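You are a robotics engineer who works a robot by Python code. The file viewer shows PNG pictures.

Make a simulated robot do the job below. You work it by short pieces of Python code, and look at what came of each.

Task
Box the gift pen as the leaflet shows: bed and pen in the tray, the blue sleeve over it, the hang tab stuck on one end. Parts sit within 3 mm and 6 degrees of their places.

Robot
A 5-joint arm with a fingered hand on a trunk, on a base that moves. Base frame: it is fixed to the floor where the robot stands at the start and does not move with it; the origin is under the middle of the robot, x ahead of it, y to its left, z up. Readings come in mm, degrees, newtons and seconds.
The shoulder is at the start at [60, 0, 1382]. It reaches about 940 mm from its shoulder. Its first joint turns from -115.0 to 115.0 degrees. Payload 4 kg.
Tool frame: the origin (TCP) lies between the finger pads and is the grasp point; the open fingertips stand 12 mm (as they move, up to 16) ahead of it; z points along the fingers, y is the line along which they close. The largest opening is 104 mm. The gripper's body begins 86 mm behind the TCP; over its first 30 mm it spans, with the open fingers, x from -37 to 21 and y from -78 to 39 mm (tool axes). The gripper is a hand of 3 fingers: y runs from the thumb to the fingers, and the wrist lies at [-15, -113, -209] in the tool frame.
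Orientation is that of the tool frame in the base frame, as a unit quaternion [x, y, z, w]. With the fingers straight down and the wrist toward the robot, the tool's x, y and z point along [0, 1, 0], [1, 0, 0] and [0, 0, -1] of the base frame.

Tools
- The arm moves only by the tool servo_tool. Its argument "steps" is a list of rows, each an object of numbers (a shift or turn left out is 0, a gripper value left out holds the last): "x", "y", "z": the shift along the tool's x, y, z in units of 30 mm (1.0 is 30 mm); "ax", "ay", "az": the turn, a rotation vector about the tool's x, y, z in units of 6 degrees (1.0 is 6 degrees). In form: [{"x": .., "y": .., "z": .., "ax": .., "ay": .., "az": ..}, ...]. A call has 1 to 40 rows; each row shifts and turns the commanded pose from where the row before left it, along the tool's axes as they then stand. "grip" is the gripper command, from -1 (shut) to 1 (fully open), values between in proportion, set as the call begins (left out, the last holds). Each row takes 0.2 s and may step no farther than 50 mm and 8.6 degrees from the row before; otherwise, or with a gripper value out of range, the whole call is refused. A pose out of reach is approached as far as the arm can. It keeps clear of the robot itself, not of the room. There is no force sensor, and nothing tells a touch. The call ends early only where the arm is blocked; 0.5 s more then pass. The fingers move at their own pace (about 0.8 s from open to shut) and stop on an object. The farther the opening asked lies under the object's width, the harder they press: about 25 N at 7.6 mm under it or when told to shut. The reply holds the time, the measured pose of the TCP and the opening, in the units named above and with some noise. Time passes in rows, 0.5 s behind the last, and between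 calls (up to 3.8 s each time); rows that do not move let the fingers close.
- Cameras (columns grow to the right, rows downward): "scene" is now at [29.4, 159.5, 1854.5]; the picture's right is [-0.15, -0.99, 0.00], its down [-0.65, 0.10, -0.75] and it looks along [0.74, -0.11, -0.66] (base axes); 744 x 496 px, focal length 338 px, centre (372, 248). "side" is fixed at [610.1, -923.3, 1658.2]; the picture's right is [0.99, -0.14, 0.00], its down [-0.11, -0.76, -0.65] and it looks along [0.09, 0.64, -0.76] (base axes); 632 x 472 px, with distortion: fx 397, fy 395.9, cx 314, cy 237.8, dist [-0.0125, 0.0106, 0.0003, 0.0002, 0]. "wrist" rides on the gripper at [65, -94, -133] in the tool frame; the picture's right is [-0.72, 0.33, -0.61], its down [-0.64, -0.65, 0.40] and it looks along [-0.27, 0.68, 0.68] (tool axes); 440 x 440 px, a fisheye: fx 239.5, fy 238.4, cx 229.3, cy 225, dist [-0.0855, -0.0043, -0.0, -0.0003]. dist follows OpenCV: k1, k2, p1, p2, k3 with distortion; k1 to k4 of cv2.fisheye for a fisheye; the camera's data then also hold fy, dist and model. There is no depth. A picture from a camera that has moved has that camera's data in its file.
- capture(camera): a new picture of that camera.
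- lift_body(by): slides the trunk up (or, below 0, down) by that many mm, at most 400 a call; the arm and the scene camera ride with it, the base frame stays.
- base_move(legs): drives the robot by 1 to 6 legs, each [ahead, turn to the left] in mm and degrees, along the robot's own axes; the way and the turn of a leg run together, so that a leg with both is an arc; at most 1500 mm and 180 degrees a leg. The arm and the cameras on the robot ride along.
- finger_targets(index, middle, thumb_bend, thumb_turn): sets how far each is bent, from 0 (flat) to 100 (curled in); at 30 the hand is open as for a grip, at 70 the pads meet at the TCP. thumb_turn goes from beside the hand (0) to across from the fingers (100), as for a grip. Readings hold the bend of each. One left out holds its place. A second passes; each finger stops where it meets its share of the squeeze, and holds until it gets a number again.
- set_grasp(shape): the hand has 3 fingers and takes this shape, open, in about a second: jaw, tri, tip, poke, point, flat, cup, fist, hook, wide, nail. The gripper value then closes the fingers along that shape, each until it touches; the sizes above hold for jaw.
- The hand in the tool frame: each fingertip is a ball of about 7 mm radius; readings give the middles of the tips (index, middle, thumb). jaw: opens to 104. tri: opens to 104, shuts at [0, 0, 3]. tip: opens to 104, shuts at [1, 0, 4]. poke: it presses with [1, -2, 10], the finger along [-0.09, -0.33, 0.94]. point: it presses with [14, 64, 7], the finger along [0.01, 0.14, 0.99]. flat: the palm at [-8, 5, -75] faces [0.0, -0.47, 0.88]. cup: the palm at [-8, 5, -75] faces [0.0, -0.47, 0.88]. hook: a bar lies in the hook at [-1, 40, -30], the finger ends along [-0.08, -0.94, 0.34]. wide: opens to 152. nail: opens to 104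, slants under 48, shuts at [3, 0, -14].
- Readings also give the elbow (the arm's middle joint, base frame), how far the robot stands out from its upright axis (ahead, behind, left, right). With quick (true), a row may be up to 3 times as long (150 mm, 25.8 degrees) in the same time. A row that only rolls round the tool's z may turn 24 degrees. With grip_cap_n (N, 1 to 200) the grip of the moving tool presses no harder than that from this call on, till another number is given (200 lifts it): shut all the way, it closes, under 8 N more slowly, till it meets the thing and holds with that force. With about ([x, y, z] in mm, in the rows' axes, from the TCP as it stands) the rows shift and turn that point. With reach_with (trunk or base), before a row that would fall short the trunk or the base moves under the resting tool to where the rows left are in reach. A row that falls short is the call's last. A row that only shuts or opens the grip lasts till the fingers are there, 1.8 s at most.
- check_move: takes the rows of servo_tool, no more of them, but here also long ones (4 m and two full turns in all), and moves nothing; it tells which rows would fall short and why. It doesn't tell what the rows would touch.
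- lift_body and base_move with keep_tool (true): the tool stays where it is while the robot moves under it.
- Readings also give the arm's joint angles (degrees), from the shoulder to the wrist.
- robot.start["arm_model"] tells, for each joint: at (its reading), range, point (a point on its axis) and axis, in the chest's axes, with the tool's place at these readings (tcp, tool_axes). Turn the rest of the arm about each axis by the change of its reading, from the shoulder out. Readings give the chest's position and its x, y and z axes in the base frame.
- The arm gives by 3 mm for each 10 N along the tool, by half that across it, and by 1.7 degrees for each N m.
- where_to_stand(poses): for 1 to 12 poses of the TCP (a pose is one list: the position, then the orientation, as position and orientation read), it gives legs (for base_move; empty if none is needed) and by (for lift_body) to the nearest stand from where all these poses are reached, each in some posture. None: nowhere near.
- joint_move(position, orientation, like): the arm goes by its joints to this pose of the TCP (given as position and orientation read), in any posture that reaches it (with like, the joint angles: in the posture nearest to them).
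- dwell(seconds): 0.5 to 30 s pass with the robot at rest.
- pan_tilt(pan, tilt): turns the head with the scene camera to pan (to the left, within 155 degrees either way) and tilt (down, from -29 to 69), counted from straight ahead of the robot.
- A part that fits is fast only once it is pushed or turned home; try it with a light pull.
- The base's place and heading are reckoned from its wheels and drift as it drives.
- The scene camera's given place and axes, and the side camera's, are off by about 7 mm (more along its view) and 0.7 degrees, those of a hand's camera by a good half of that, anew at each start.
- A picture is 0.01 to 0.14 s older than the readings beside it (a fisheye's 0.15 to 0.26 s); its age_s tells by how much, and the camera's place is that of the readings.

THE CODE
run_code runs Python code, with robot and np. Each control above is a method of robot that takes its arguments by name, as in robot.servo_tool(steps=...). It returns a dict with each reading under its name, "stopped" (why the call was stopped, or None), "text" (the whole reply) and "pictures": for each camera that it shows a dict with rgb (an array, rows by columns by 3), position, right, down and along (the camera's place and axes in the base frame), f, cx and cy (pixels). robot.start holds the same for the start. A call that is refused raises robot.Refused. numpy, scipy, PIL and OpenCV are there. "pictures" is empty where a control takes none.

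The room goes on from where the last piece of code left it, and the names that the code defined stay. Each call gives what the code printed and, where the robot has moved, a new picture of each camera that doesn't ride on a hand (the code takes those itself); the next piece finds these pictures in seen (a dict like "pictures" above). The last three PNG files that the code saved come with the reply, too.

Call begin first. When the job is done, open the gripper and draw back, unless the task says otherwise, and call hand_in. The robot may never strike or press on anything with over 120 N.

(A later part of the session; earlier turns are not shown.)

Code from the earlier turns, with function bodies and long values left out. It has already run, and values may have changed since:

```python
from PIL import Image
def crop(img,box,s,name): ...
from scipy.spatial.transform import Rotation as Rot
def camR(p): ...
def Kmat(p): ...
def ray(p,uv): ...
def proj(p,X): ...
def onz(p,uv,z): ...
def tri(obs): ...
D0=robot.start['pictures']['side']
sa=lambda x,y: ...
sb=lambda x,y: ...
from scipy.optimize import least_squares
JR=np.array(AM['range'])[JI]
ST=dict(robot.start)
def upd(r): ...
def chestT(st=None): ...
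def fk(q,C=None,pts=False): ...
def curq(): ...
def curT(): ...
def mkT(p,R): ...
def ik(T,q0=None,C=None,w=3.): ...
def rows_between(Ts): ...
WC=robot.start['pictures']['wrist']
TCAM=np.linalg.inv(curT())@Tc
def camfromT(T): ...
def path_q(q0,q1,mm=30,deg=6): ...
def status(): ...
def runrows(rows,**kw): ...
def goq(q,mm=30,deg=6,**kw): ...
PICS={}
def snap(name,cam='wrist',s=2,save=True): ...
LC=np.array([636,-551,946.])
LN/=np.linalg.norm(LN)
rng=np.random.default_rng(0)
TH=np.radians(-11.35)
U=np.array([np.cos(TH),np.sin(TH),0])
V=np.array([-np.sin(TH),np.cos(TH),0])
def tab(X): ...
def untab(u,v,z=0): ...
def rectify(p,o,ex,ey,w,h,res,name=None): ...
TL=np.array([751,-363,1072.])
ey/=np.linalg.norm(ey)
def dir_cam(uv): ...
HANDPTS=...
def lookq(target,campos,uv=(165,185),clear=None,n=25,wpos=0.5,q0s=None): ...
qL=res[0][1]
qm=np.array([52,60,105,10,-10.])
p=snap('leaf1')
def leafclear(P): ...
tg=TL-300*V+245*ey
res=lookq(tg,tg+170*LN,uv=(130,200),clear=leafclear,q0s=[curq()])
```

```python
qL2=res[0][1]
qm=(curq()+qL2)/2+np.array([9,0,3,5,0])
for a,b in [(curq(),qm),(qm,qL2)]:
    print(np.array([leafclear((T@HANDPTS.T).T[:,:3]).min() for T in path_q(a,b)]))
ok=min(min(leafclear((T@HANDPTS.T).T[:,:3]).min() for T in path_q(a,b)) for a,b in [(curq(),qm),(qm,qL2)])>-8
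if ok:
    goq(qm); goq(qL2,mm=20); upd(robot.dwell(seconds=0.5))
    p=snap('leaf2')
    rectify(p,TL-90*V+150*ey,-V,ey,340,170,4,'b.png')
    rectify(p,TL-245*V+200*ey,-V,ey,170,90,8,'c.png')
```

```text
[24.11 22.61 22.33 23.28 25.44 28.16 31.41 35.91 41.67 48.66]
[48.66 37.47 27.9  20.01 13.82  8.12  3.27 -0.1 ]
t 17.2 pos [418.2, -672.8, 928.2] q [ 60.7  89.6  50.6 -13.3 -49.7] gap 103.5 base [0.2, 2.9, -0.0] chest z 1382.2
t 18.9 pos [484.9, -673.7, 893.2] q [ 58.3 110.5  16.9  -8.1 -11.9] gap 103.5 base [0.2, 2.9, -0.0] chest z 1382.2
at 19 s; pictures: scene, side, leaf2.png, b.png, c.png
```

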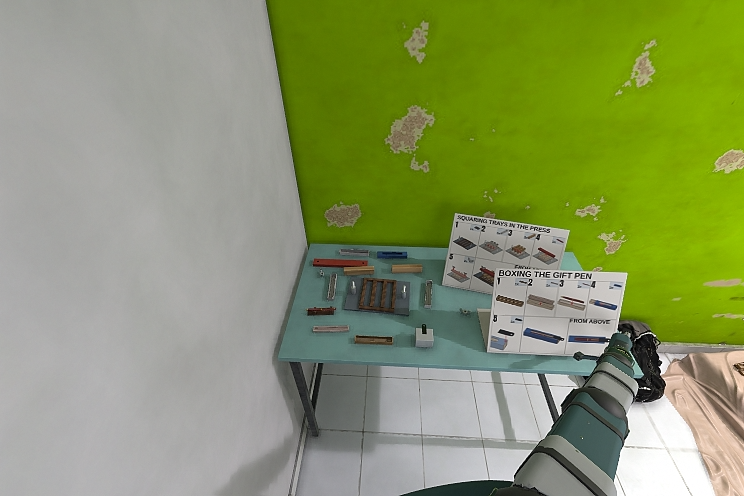

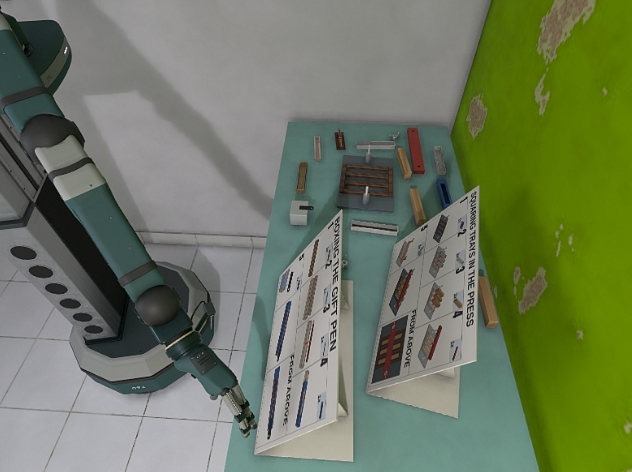

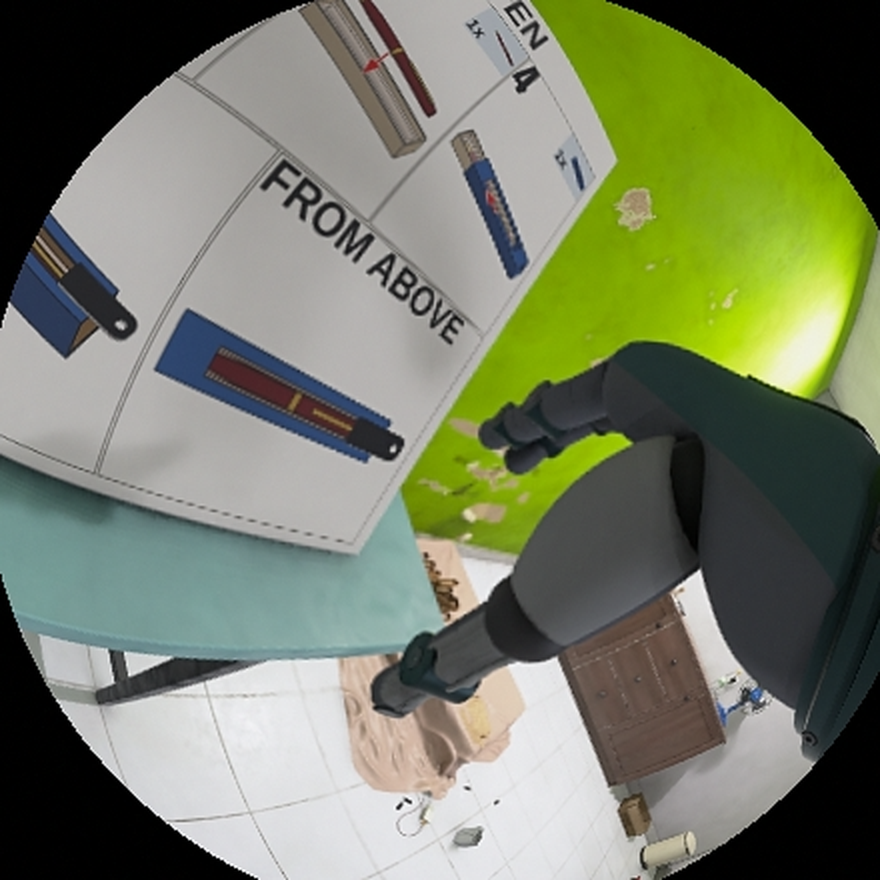

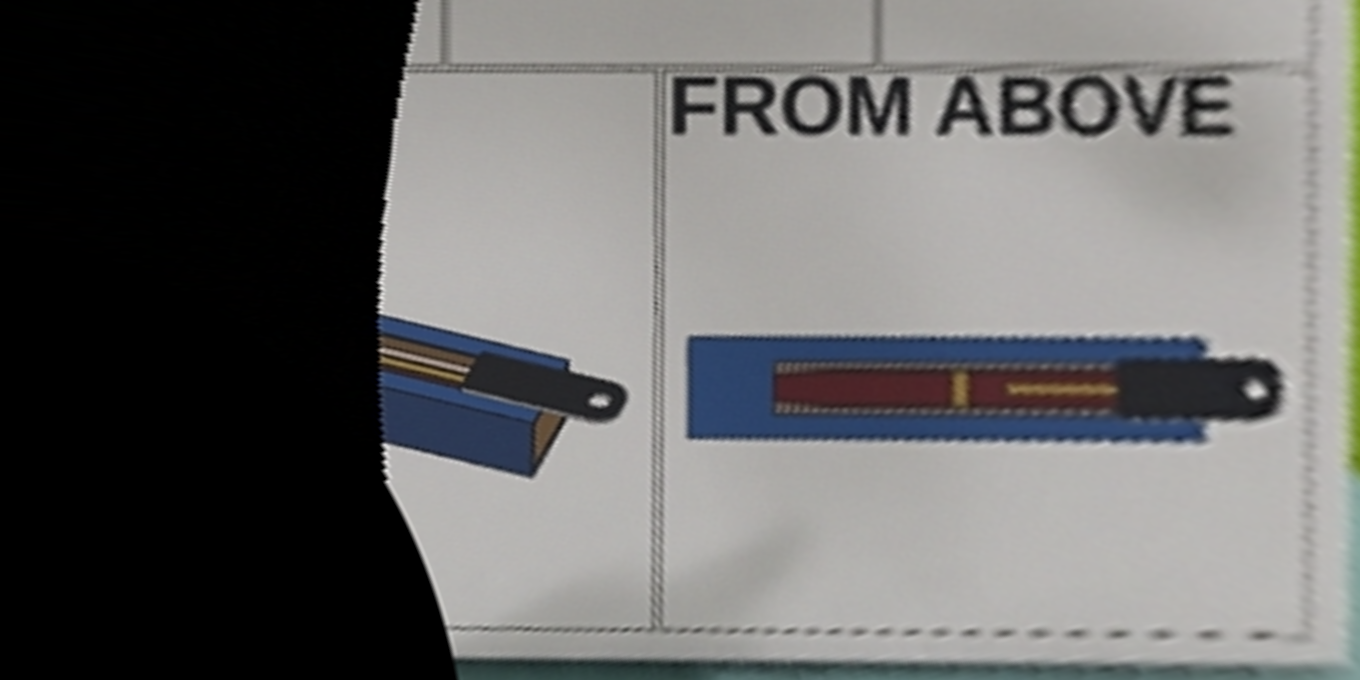

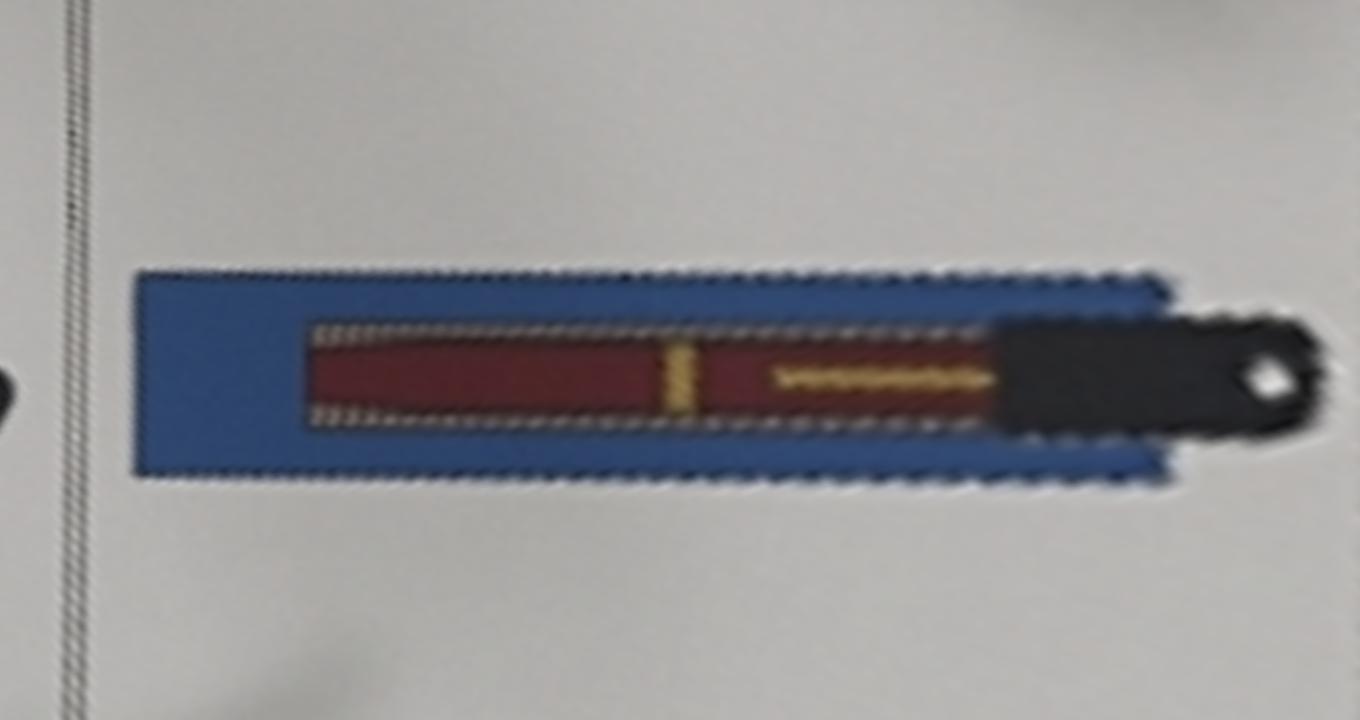

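```python
def shoulder(): return (chestT()@np.array([60,0,0,1.]))[:3]
def Rtool(psi,tilt=0,pitch=0):
    # psi: heading of tool y (deg, base frame); tilt about tool y; pitch about tool x
    y=np.array([np.cos(np.radians(psi)),np.sin(np.radians(psi)),0]); z=np.array([0,0,-1.]); x=np.cross(y,z)
    return np.array([x,y,z]).T@Rot.from_euler('x',pitch,degrees=True).as_matrix()@Rot.from_euler('y',tilt,degrees=True).as_matrix()
def solve_pose(p,psi=None,pitch=0,tilt=None,q0=None,C=None,off=(0,0,0)):
    # one of psi / tilt is left free; 'off' is the point of the tool that goes to p
    q0=curq() if q0 is None else np.array(q0,float); sh=shoulder() if C is None else (C@[60,0,0,1.])[:3]
    az=np.degrees(np.arctan2(p[1]-sh[1],p[0]-sh[0]))
    def RR(s): return Rtool(psi,s,pitch) if psi is not None else Rtool(az+s,tilt or 0,pitch)
    def f(x):
        F=fk(x[:5],C); return np.r_[F[:3,3]+F[:3,:3]@np.array(off,float)-p,5*np.degrees(Rot.from_matrix(F[:3,:3]@RR(x[5]).T).as_rotvec())]
    s=least_squares(f,np.r_[np.clip(q0,JR[:,0]+.1,JR[:,1]-.1),0],bounds=(np.r_[JR[:,0],-80],np.r_[JR[:,1],80]))
    return s.x[:5],s.x[5],np.linalg.norm(f(s.x))
goq(np.array([60.7,89.6,50.6,-13.3,-49.7]))
goq(np.array([52,60,115,0,0.]))
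goq(np.array([10,60,125,-35,0.]))
q,s,e=solve_pose(untab(60,-380,130),tilt=0,pitch=0); print(q,s,e)
q2,s,e=solve_pose(untab(60,-380,130),tilt=0,pitch=15); print(q2,s,e,fk(q2))
```

```text
t 21.3 pos [418.7, -672.6, 930.9] q [ 60.6  89.1  51.3 -13.7 -49.8] gap 103.5 base [0.2, 2.9, -0.0] chest z 1382.2
t 25.1 pos [299.1, -282.3, 929.7] q [ 52.1  60.4 114.5  -0.1   0.3] gap 103.5 base [0.2, 2.9, -0.0] chest z 1382.2
t 27.5 pos [458.9, -51.9, 941.3] q [  9.8  59.9 125.7 -35.6  -0.4] gap 103.5 base [0.2, 2.9, -0.0] chest z 1380.8
[  1.21  72.04  84.61 -13.65   0.05] -1.40053099520067 3.062226885306363e-13
[ 1.21 74.77 71.08 12.15  0.07] -1.4348575586214898 4.2169640362808086e-13 [[  0.02   0.97  -0.26 683.04]
 [  1.    -0.02   0.01   2.62]
 [  0.    -0.26  -0.97 930.  ]
 [  0.     0.     0.     1.  ]]
at 28 s; pictures: scene, side
```

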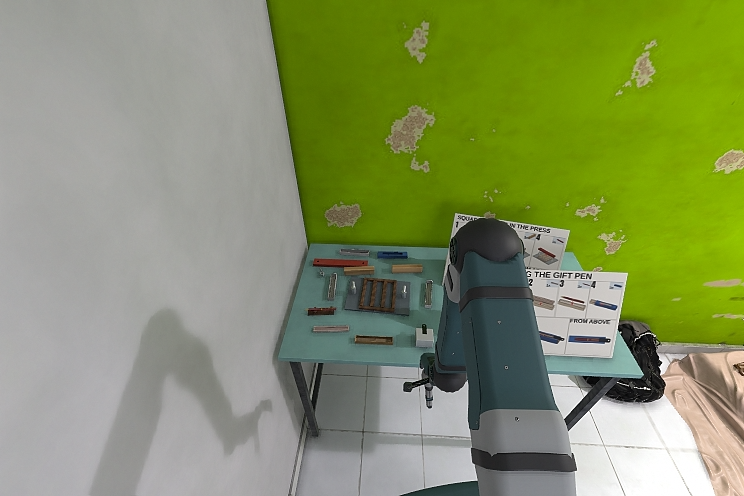

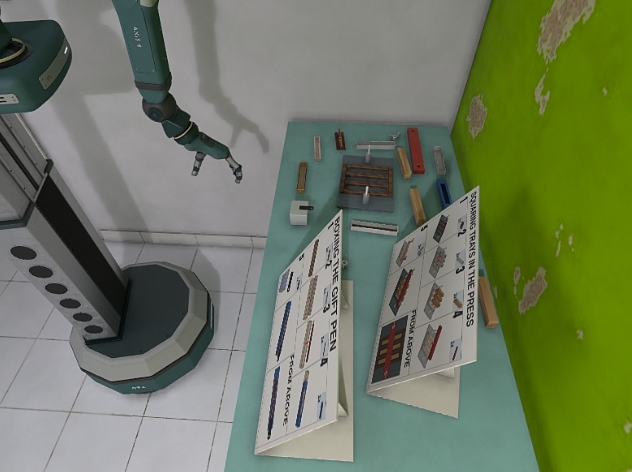

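```python
def topview(p,u0,u1,v0,v1,z,res,name=None):
    # picture: up = +u, left = +v
    return rectify(p,untab(u1,v1,z),-V,-U,v1-v0,u1-u0,res,name)
def view(name,u,v,z,pitch=0,psi=None,tilt=None,save=True):
    q,s,e=solve_pose(untab(u,v,z),psi=psi,pitch=pitch,tilt=tilt); assert e<0.5,(q,e)
    goq(q); upd(robot.dwell(seconds=0.5)); return snap(name,save=save)
view('v1',70,-510,115,pitch=10)
view('v2',90,-380,105,pitch=20)
view('v3',110,-240,105,pitch=15)
```

```text
t 29.7 pos [668.6, -127.5, 916.0] q [13.2 75.3 75.1  2.6  0.3] gap 103.5 base [0.2, 2.9, -0.0] chest z 1382.1
t 31.7 pos [713.0, -5.3, 902.2] q [ 1.8 86.9 48.  28.3  0.3] gap 103.5 base [0.2, 2.9, -0.0] chest z 1382.1
Traceback (most recent call last):
  File "code12", line 10, in <module>
    view('v3',110,-240,105,pitch=15)
    ~~~~^^^^^^^^^^^^^^^^^^^^^^^^^^^^
  File "code12", line 6, in view
    q,s,e=solve_pose(untab(u,v,z),psi=psi,pitch=pitch,tilt=tilt); assert e<0.5,(q,e)
                                                                         ^^^^^
AssertionError: (array([ -9.3 , 104.31,  12.31,  41.19,   0.07]), np.float64(1.817935501706533))
at 32 s; pictures: scene, side, v1.png, v2.png
```

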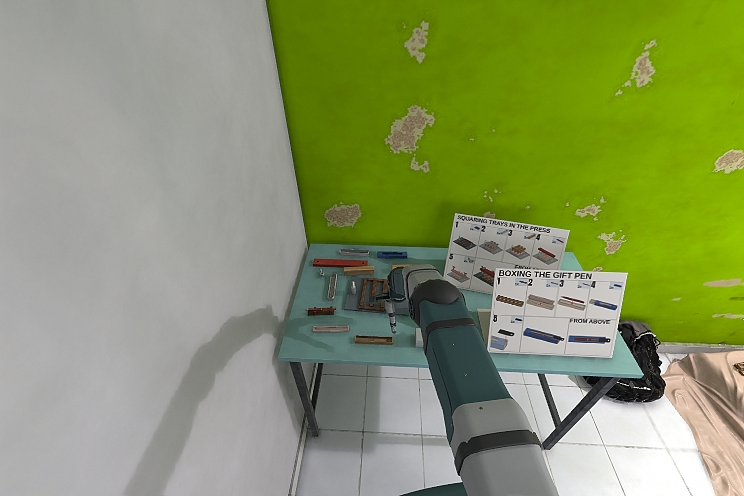

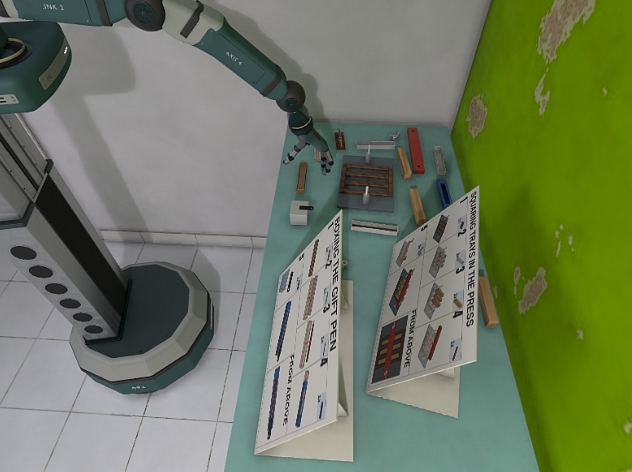

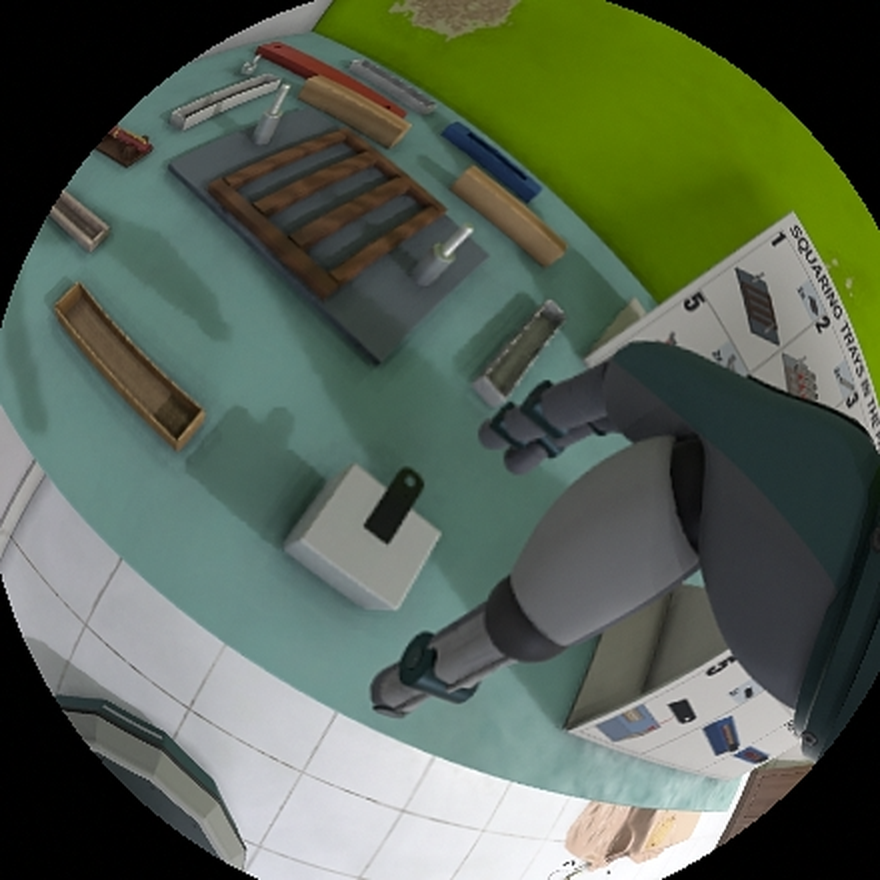

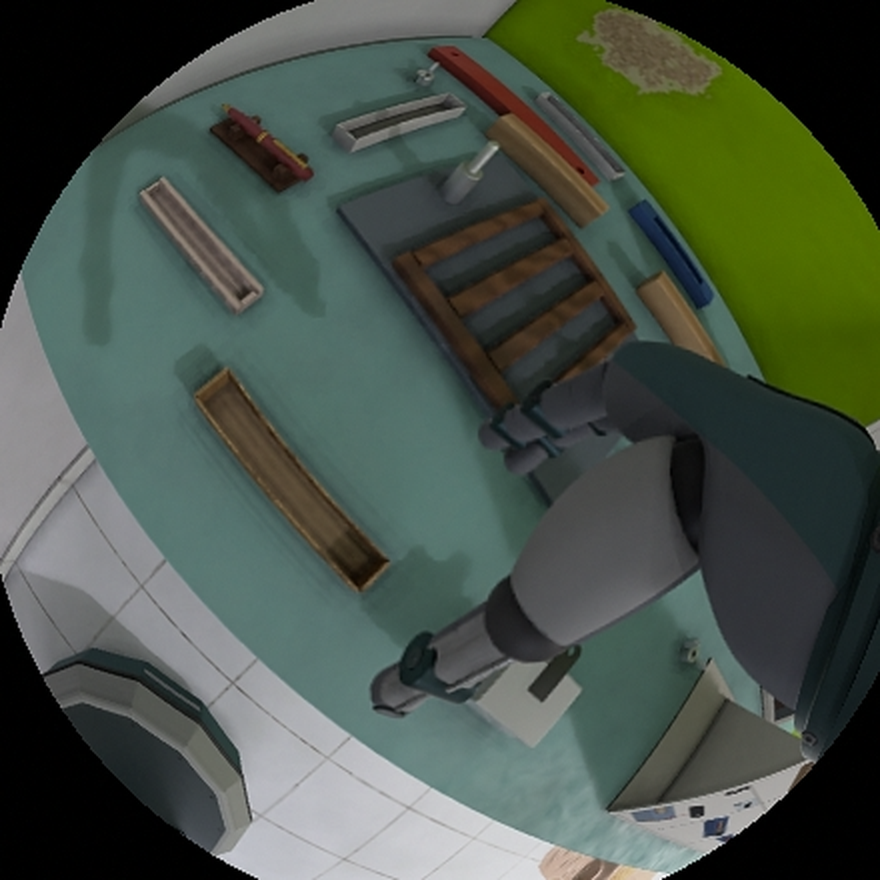

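```python
h=lambda x,y:(x/2-0.25,y/2-0.25)
v1,v2=PICS['v1'],PICS['v2']
for n,a,b in [('tray NL',(55,306),(194,396)),('tray FL',(79,283),(227,368)),('tray FR',(206,412),(391,563)),('tray NR',(178,446),(361,591)),('press NL',(168,163),(337,207)),('bed FR',(110,229),(263,289)),('bed NR',(91,246),(238,310)),('block FR',(441,534),(582,689)),('block NR',(396,609),(533,746)),('tab sq R',(388,543),(543,702))]:
    X,e=tri([(v1,h(*a)),(v2,h(*b))]); print(n,tab(X),e)
topview(v2,20,260,-440,-20,18,3.3,'a.png'); topview(v1,20,200,-580,-400,55,5,'b.png');
```

```text
tray NL [  61.86 -262.15   23.33] [1.07 1.07]
tray FL [  85.12 -261.1    20.63] [0.86 0.86]
tray FR [  83.66 -394.79   23.28] [0.96 0.96]
tray NR [  60.79 -394.17   20.16] [0.11 0.11]
press NL [ 202.71 -210.57   20.11] [1.23 1.23]
bed FR [ 131.53 -232.29   12.58] [0.98 0.98]
bed NR [ 111.27 -235.05   14.42] [0.93 0.93]
block FR [ 101.45 -532.63   51.  ] [0.33 0.33]
block NR [  53.69 -529.99   50.89] [0.29 0.29]
tab sq R [  78.35 -508.43   55.17] [0.52 0.52]
at 32 s; pictures: a.png, b.png
```

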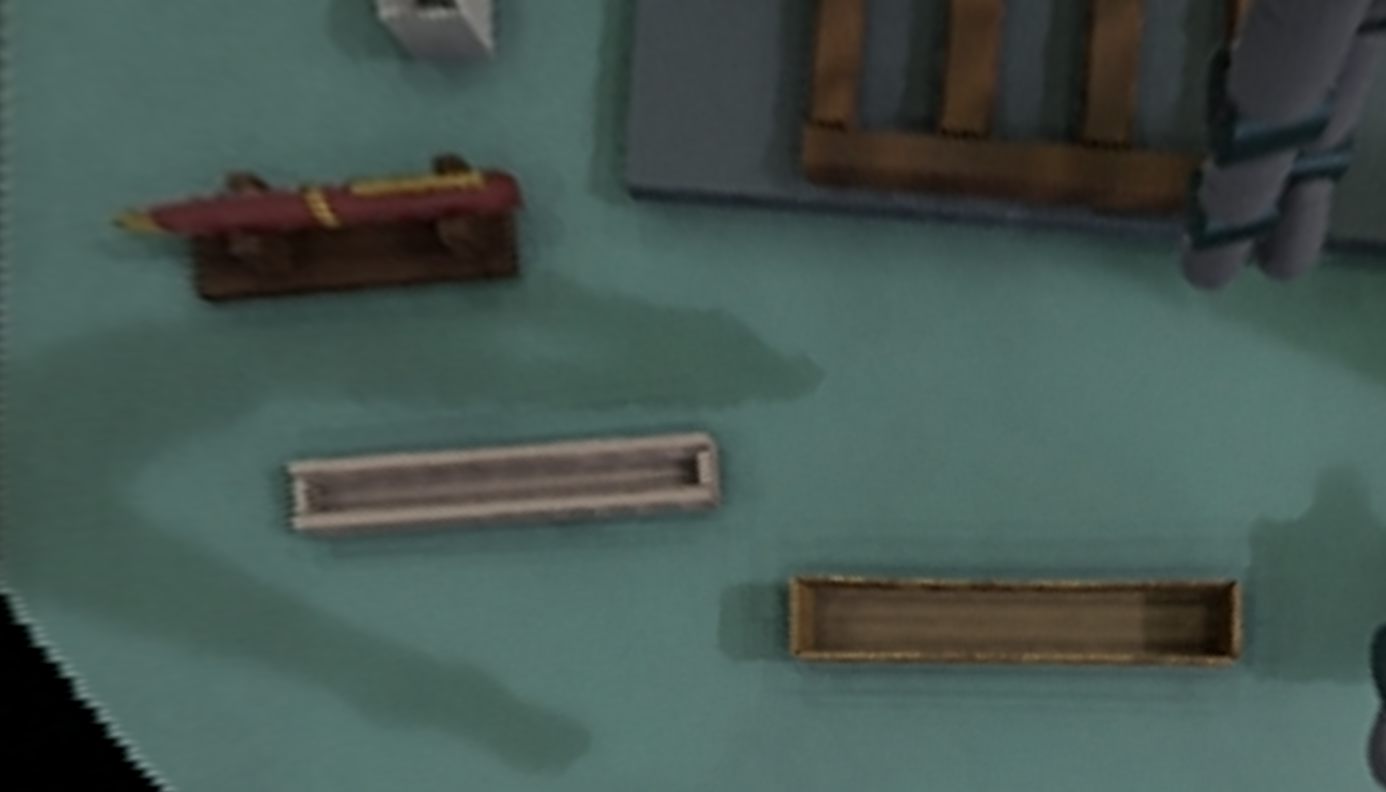

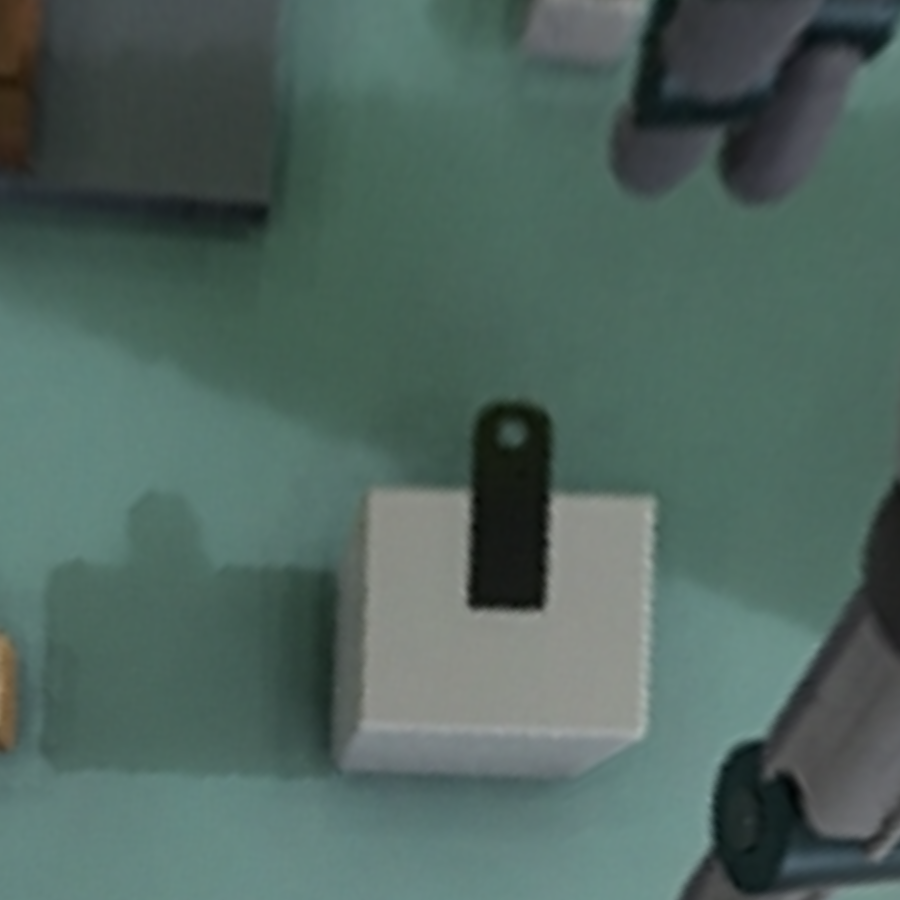

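```python
def bmove(legs,**kw):
    r=upd(robot.base_move(legs=legs,**kw))
    if r['stopped']: print('STOPPED',r['stopped'],r['text'])
    x,y,hd=ST['robot x, y, heading']; print('base tab',tab([x,y,0])[:2],'hd',hd-np.degrees(TH),'shoulder',tab(shoulder()),'tcp',tab(ST['position'])); return r
q,s,e=solve_pose(np.array([640,0,1000.]),tilt=0); goq(q)
q,s,e=solve_pose(np.array([430,0,1000.]),tilt=0); goq(q)
r=bmove([[0,-11.35],[160,0],[0,40]]); print(r['text'])
q=curq(); q[0]=85; print(robot.check_move(steps=rows_between(path_q(curq(),q)))['text'])
```

```text
t 33.8 pos [638.9, -0.0, 999.2] q [  1.5  58.2 101.7 -17.    0.2] gap 103.5 base [0.2, 2.9, -0.0] chest z 1382.0
t 35.8 pos [428.2, -3.9, 999.8] q [  2.7  51.5 140.  -48.6  -0.8] gap 103.5 base [0.2, 2.9, -0.0] chest z 1382.1
base tab [-447.8  -515.51] hd 40.35 shoulder [-402.74 -478.51  581.69] tcp [-122.31 -241.8   200.  ]
t: 39.8
position: [531.5, 174.0, 1000.0]
orientation: [0.523, 0.852, -0.002, 0.004]
finger_gap: 103.5
shape: jaw
bend: [30.0, 30.0, 30.0, 97.0]
fingertips: [[5.5, 58.4, 2.5], [-12.0, 59.0, 3.6], [0.2, -58.9, 1.6]]
joint angles: [2.8, 51.5, 0.0, 140.1, 0.0, -48.6, -0.8]
elbow: [469.7, 124.4, 1563.0]
trunk travel left (down, up): [-895.0, 95.0]
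robot x, y, heading: [158.5, -30.3, 29.0]
stands out: [504.0, 286.0, 326.0, 326.0]
chest position: [157.5, -32.0, 1381.7]
chest axes: [[0.8745, 0.4851, -0.0001], [-0.4851, 0.8745, 0.0001], [0.0001, 0.0, 1.0]]
head pan, tilt: [-8.6, 41.2]
every row is in reach
fingertips at the last pose, as now bent (base frame): [[465.0, -343.0, 997.0], [452.0, -353.0, 997.0], [394.0, -250.0, 999.0]]
at 40 s; pictures: scene, side
```

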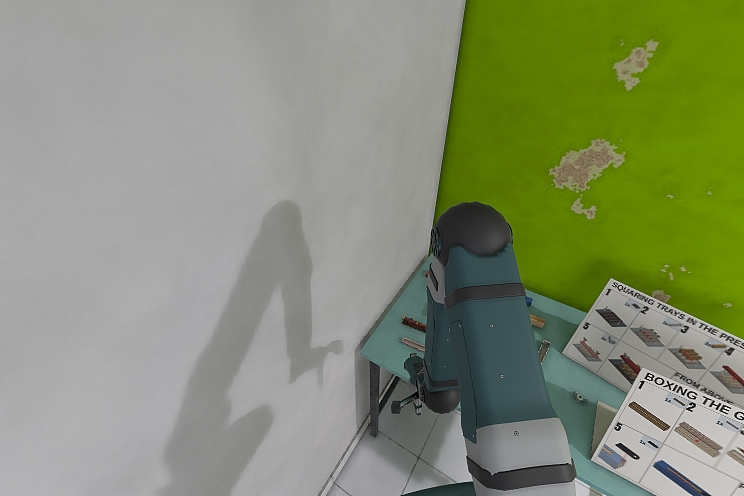

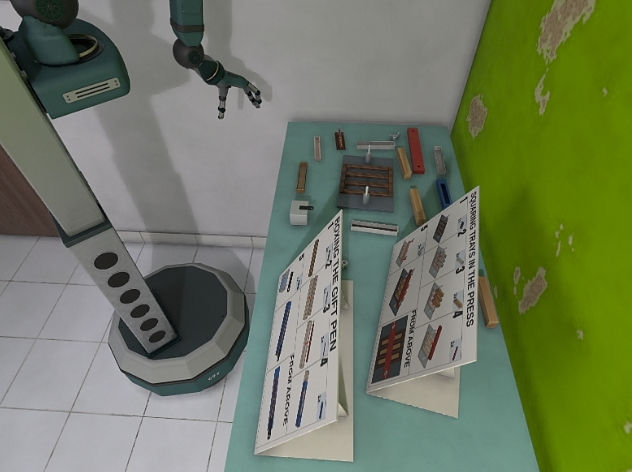

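```python
q=curq(); q[0]=80; goq(q)
bmove([[0,49.65]])
r=upd(robot.pan_tilt(pan=-65,tilt=55)); print(r['text'])
```

```text
t 43.8 pos [452.3, -278.1, 999.6] q [ 79.9  51.3 140.1 -48.3  -0.8] gap 103.5 base [158.5, -30.3, 29.0] chest z 1381.7
base tab [-450.92 -519.81] hd 90.44999999999999 shoulder [-448.98 -457.49  581.71] tcp [ -90.48 -376.47  200.6 ]
t: 48.1
position: [536.3, 35.4, 1000.7]
orientation: [0.709, 0.705, -0.003, 0.002]
finger_gap: 103.5
shape: jaw
bend: [30.0, 30.0, 30.0, 97.0]
fingertips: [[5.5, 58.4, 2.5], [-12.0, 59.0, 3.6], [0.2, -58.9, 1.6]]
joint angles: [80.0, 51.2, 0.0, 140.1, 0.0, -48.3, -0.8]
elbow: [456.2, 27.9, 1568.1]
trunk travel left (down, up): [-895.0, 95.0]
robot x, y, heading: [154.6, -33.9, 79.0]
stands out: [286.0, 286.0, 326.0, 438.0]
chest position: [157.4, -32.0, 1381.7]
chest axes: [[0.1907, 0.9816, 0.0], [-0.9816, 0.1907, 0.0001], [0.0001, 0.0, 1.0]]
head pan, tilt: [-64.9, 54.9]
at 48 s; pictures: scene, side
```

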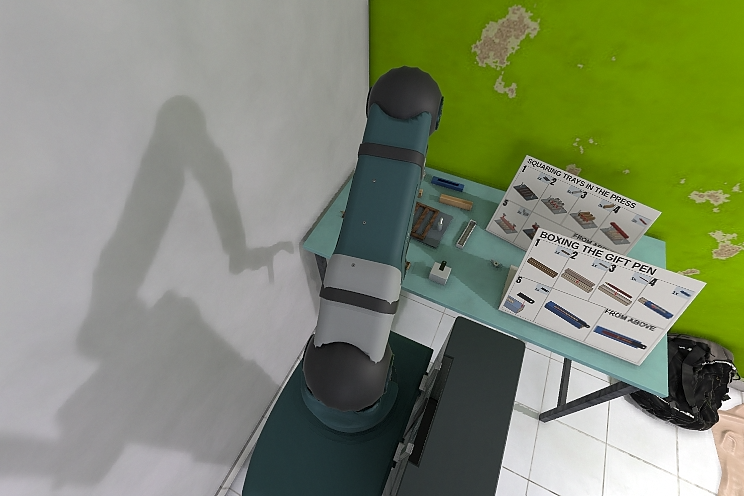

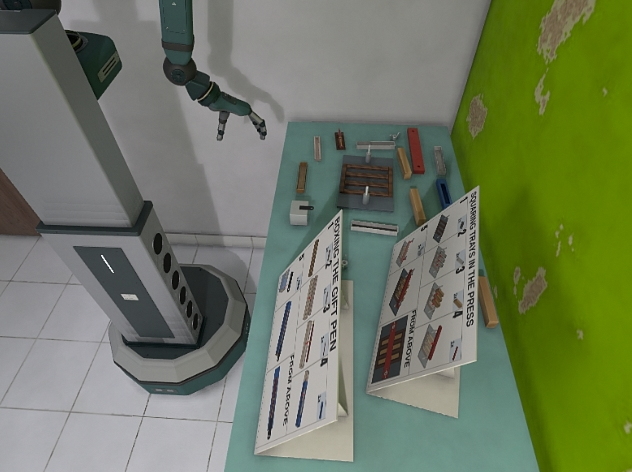

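```python
crop(seen['side']['rgb'],(0,200,290,290),5,'a.png')
print(tab(onz(D0,[(60,240),(200,245),(260,247)],0)))
print(tab(onz(seen['scene'],[(222,490),(290,375)],0)))
```

```text
[[-1289.06     8.89  -800.  ]
 [ -514.94    14.51  -800.  ]
 [ -189.61    17.89  -800.  ]]
[[-853.49   45.65 -800.  ]
 [-310.56   47.12 -800.  ]]
at 48 s; pictures: a.png
```

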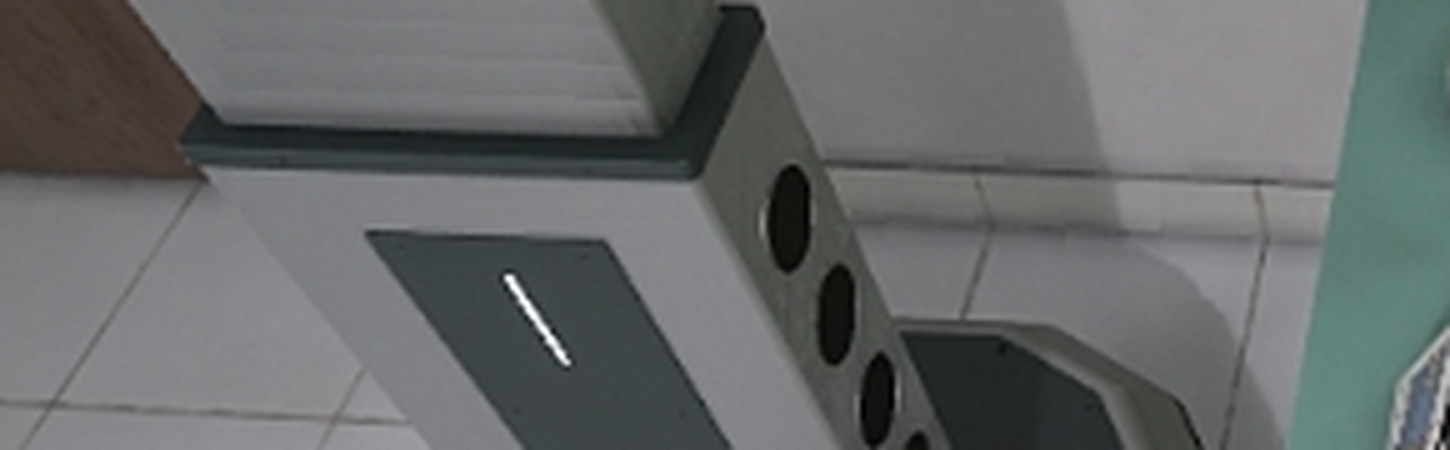

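```python
q,s,e=solve_pose(untab(30,-440,200),tilt=0); goq(q)
bmove([[195,0]])
r=upd(robot.lift_body(by=-80)); status()
q,s,e=solve_pose(untab(120,-300,160),tilt=0); goq(q)
r=upd(robot.lift_body(by=-50)); status()
view('v3',130,-230,100,pitch=20)
view('v4',190,-170,100,pitch=10)
```

```text
t 49.5 pos [642.1, -49.7, 1001.4] q [ 90.   52.4 121.4 -30.5   0. ] gap 103.5 base [154.6, -33.9, 79.0] chest z 1381.7
base tab [-450.72 -322.61] hd 90.55 shoulder [-451.53 -260.54  582.05] tcp [  28.43 -243.26  200.7 ]
t 52.9 pos [677.7, 142.8, 921.5] q [ 90.1  52.2 121.7 -30.6  -0.2] gap 103.5 base [193.6, 159.3, 79.2] chest z 1301.6
t 54.0 pos [759.7, 71.0, 956.2] q [ 95.6  52.1 105.4 -14.3  -0.1] gap 103.5 base [193.6, 159.3, 79.2] chest z 1301.6
t 55.2 pos [759.5, 70.1, 906.8] q [ 95.7  52.6 105.3 -14.9  -0.2] gap 103.5 base [193.6, 159.3, 79.2] chest z 1255.0
t 56.4 pos [780.0, 136.7, 901.4] q [88.8 58.1 86.2 18.6  0.2] gap 103.5 base [193.6, 159.3, 79.2] chest z 1255.0
t 58.0 pos [854.1, 183.4, 900.6] q [83.6 63.1 77.2 12.6  0. ] gap 103.5 base [193.6, 159.3, 79.2] chest z 1255.0
at 59 s; pictures: scene, side, v3.png, v4.png
```

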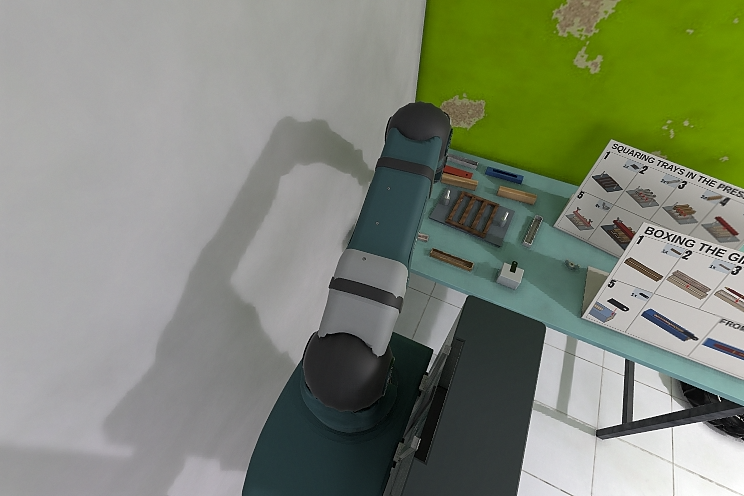

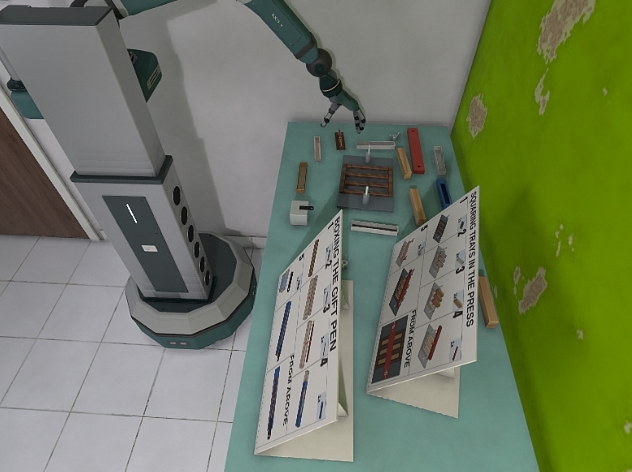

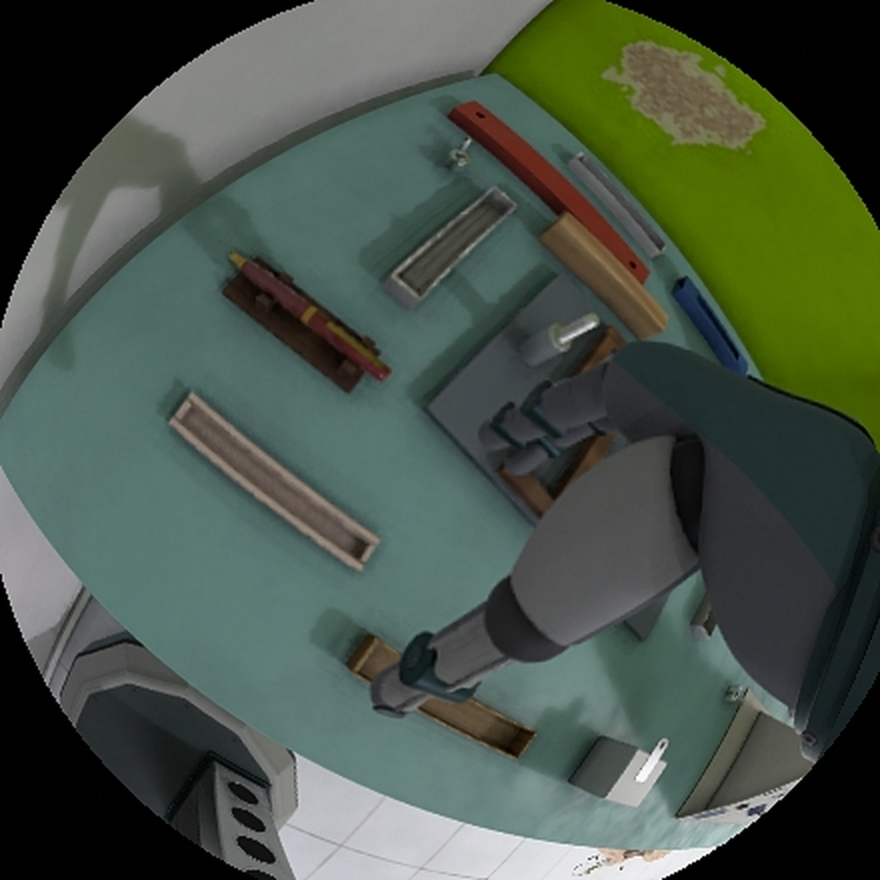

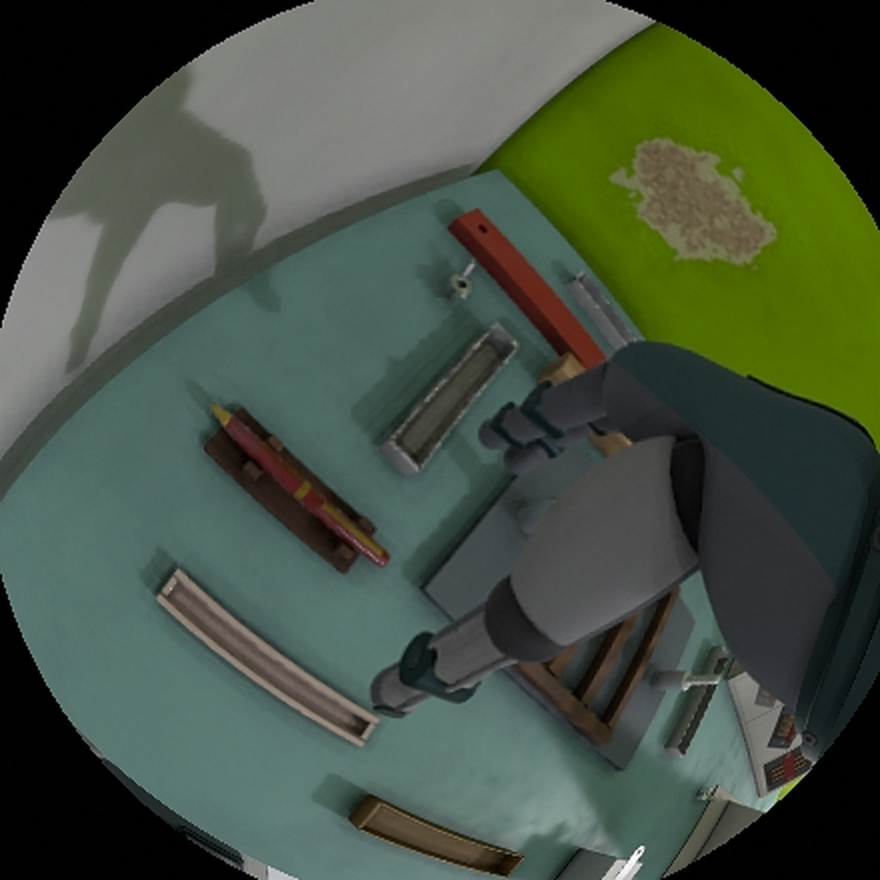

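```python
P=[];Q=[]
for i in range(6):
    p=robot.capture(camera='wrist')['pictures']['wrist']; P.append(np.r_[p['position'],p['along']*1000,p['right']*1000])
print(np.array(P))
for i in range(6):
    r=upd(robot.dwell(seconds=0.5)); Q.append(np.r_[r['position'],np.array(r['orientation'])*1000,curq(),fk(curq())[:3,3],r['chest position']])
print(np.array(Q)); print(r['t'], type(r['position']), r['orientation'])
```

```text
[[ 788.9  253.9 1047.2  532.2 -310.7 -787.5  370.2 -751.1  546.5]
 [ 788.9  253.9 1047.2  532.2 -310.7 -787.5  370.2 -751.1  546.5]
 [ 788.9  253.9 1047.2  532.2 -310.7 -787.5  370.2 -751.1  546.5]
 [ 788.9  253.9 1047.2  532.2 -310.7 -787.5  370.2 -751.1  546.5]
 [ 788.9  253.9 1047.2  532.2 -310.7 -787.5  370.2 -751.1  546.5]
 [ 788.9  253.9 1047.2  532.2 -310.7 -787.5  370.2 -751.1  546.5]]
[[ 854.1   183.6   900.4   731.    676.    -59.    -64.     83.6    63.1    77.3    12.6     0.    854.74  184.12  900.04  194.5   160.8  1255.  ]
 [ 854.1   183.6   900.4   731.    676.    -59.    -64.     83.6    63.1    77.3    12.6     0.    854.76  184.11  900.07  194.5   160.8  1255.  ]
 [ 854.1   183.6   900.4   731.    676.    -59.    -64.     83.6    63.1    77.3    12.6     0.    854.76  184.11  900.07  194.5   160.8  1255.  ]
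 [ 854.1   183.6   900.4   731.    676.    -59.    -64.     83.6    63.1    77.3    12.6     0.    854.76  184.11  900.07  194.5   160.8  1255.  ]
 [ 854.1   183.6   900.4   731.    676.    -59.    -64.     83.6    63.1    77.3    12.6     0.    854.76  184.11  900.07  194.5   160.8  1255.  ]
 [ 854.    183.6   900.4   731.    676.    -59.    -64.     83.6    63.1    77.3    12.6     0.    854.76  184.11  900.07  194.5   160.8  1255.  ]]
61.6 <class 'list'> [0.731, 0.676, -0.059, -0.064]
at 62 s; pictures: scene, side
```

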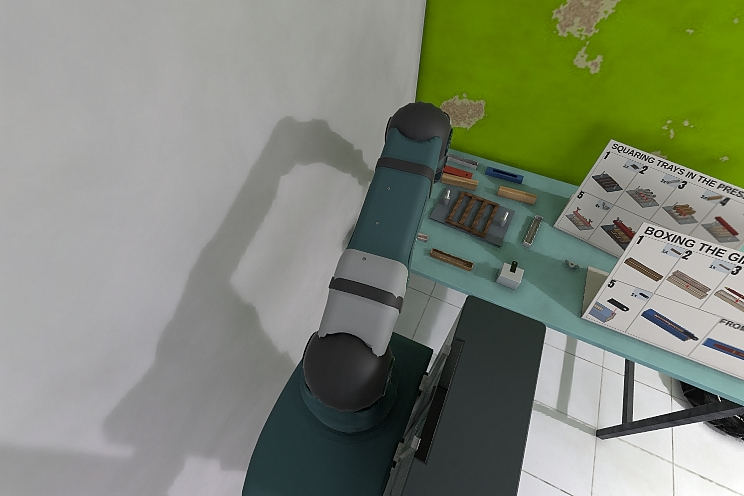

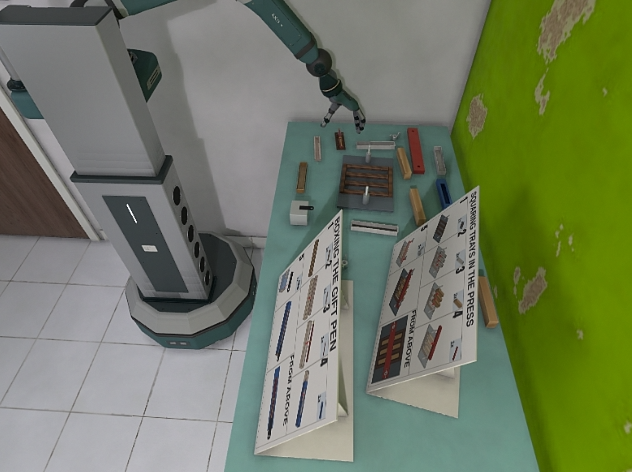

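```python
def pose_roll(p,q7,ang):
    # ang: sum of pitch joints (143 = fingers down at roll 0)
    def f(x):
        q=np.array([x[0],x[1],x[2],ang-x[1]-x[2],q7]); return fk(q)[:3,3]-p
    s=least_squares(f,curq()[:3]); x=s.x; return np.array([x[0],x[1],x[2],ang-x[1]-x[2],q7]),np.linalg.norm(s.fun)
cal=[('c1',120,-190,110,-50,165),('c2',100,-220,110,-100,175),('c3',130,-260,110,40,160),('c4',130,-300,110,80,170),('c5',120,-300,170,30,180),('c6',60,-300,100,0,143),('c7',60,-200,90,0,130),('c8',150,-330,130,0,175),('c9',120,-170,75,0,145)]
for n,u,v,z,q7,ang in cal:
    q,e=pose_roll(untab(u,v,z),q7,ang); T=fk(q); H=tab((T@HANDPTS.T).T[:,:3])
    pth=np.concatenate([tab((T@HANDPTS.T).T[:,:3]) for T in path_q(curq(),q)])
    print(n,q,round(e,2),pth[:,2].min().round(),pth[:,1].max().round(),pth[:,0].max().round())
    if e<1 and pth[:,2].min()>50 and pth[:,1].max()<-40:
        goq(q); upd(robot.dwell(seconds=0.5)); p=snap(n,save=False)
        print((np.linalg.inv(p['T'])@mkT(p['position'],camR(p)))[:3,3])
names=[c[0] for c in cal if c[0] in PICS]
M=np.zeros((1320,1320,3),np.uint8)
for i,n in enumerate(names): M[i//3*440:i//3*440+440,i%3*440:i%3*440+440]=PICS[n]['rgb']
Image.fromarray(M).save('a.png')
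```

```text
c1 [ 81.65  57.06  86.24  21.7  -50.  ] 0.0 72.0 -103.0 274.0
t 63.8 pos [775.6, 173.5, 910.1] q [ 81.9  56.9  86.7  21.3 -49.9] gap 103.5 base [193.6, 159.3, 79.2] chest z 1255.0
[  66.52  -92.17 -131.55]
c2 [  82.33   56.27   88.27   30.47 -100.  ] 0.0 62.0 -106.0 186.0
t 66.4 pos [753.5, 149.9, 909.3] q [  82.4   56.2   88.3   30.4 -100.2] gap 103.5 base [193.6, 159.3, 79.2] chest z 1255.0
[  66.63  -94.22 -134.18]
c3 [93.76 54.76 93.84 11.4  40.  ] 0.0 61.0 -139.0 205.0
t 72.6 pos [773.9, 106.7, 909.8] q [93.7 54.7 93.9 11.4 40. ] gap 103.5 base [193.6, 159.3, 79.2] chest z 1255.0
[  64.13  -94.68 -132.12]
c4 [98.   56.02 90.05 23.93 80.  ] 0.0 64.0 -201.0 205.0
t 75.1 pos [766.9, 65.7, 910.8] q [98.  56.1 89.9 24.  79.9] gap 103.5 base [193.6, 159.3, 79.2] chest z 1255.0
[  63.79  -94.94 -132.47]
c5 [97.46 56.42 74.94 48.64 30.  ] 0.0 64.0 -240.0 206.0
t 77.8 pos [755.7, 68.4, 971.0] q [97.5 56.  75.5 48.2 30.3] gap 103.5 base [193.6, 159.3, 79.2] chest z 1255.0
[  64.4   -93.82 -132.43]
c6 [ 96.53  49.61 117.45 -24.06   0.  ] 0.0 78.0 -215.0 205.0
t 80.5 pos [698.3, 79.5, 897.9] q [ 96.5  49.9 117.1 -23.8  -0.2] gap 103.5 base [193.6, 159.3, 79.2] chest z 1255.0
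[  65.39  -95.19 -132.43]
c7 [ 85.34  54.77 121.94 -46.71   0.  ] 0.0 65.0 -137.0 137.0
t 82.1 pos [718.3, 179.3, 890.5] q [ 85.3  54.7 121.7 -46.4   0.1] gap 103.5 base [193.6, 159.3, 79.2] chest z 1255.0
[  63.79  -95.87 -132.17]
c8 [98.45 64.75 65.07 45.17  0.  ] 0.0 48.0 -136.0 238.0
c9 [ 82.9   57.78 100.74 -13.52   0.  ] 0.0 61.0 -108.0 198.0
t 83.7 pos [781.8, 196.6, 875.0] q [ 82.9  57.6 101.2 -13.9   0. ] gap 103.5 base [193.6, 159.3, 79.2] chest z 1255.0
[  65.01  -97.   -132.52]
at 84 s; pictures: scene, side, a.png
```

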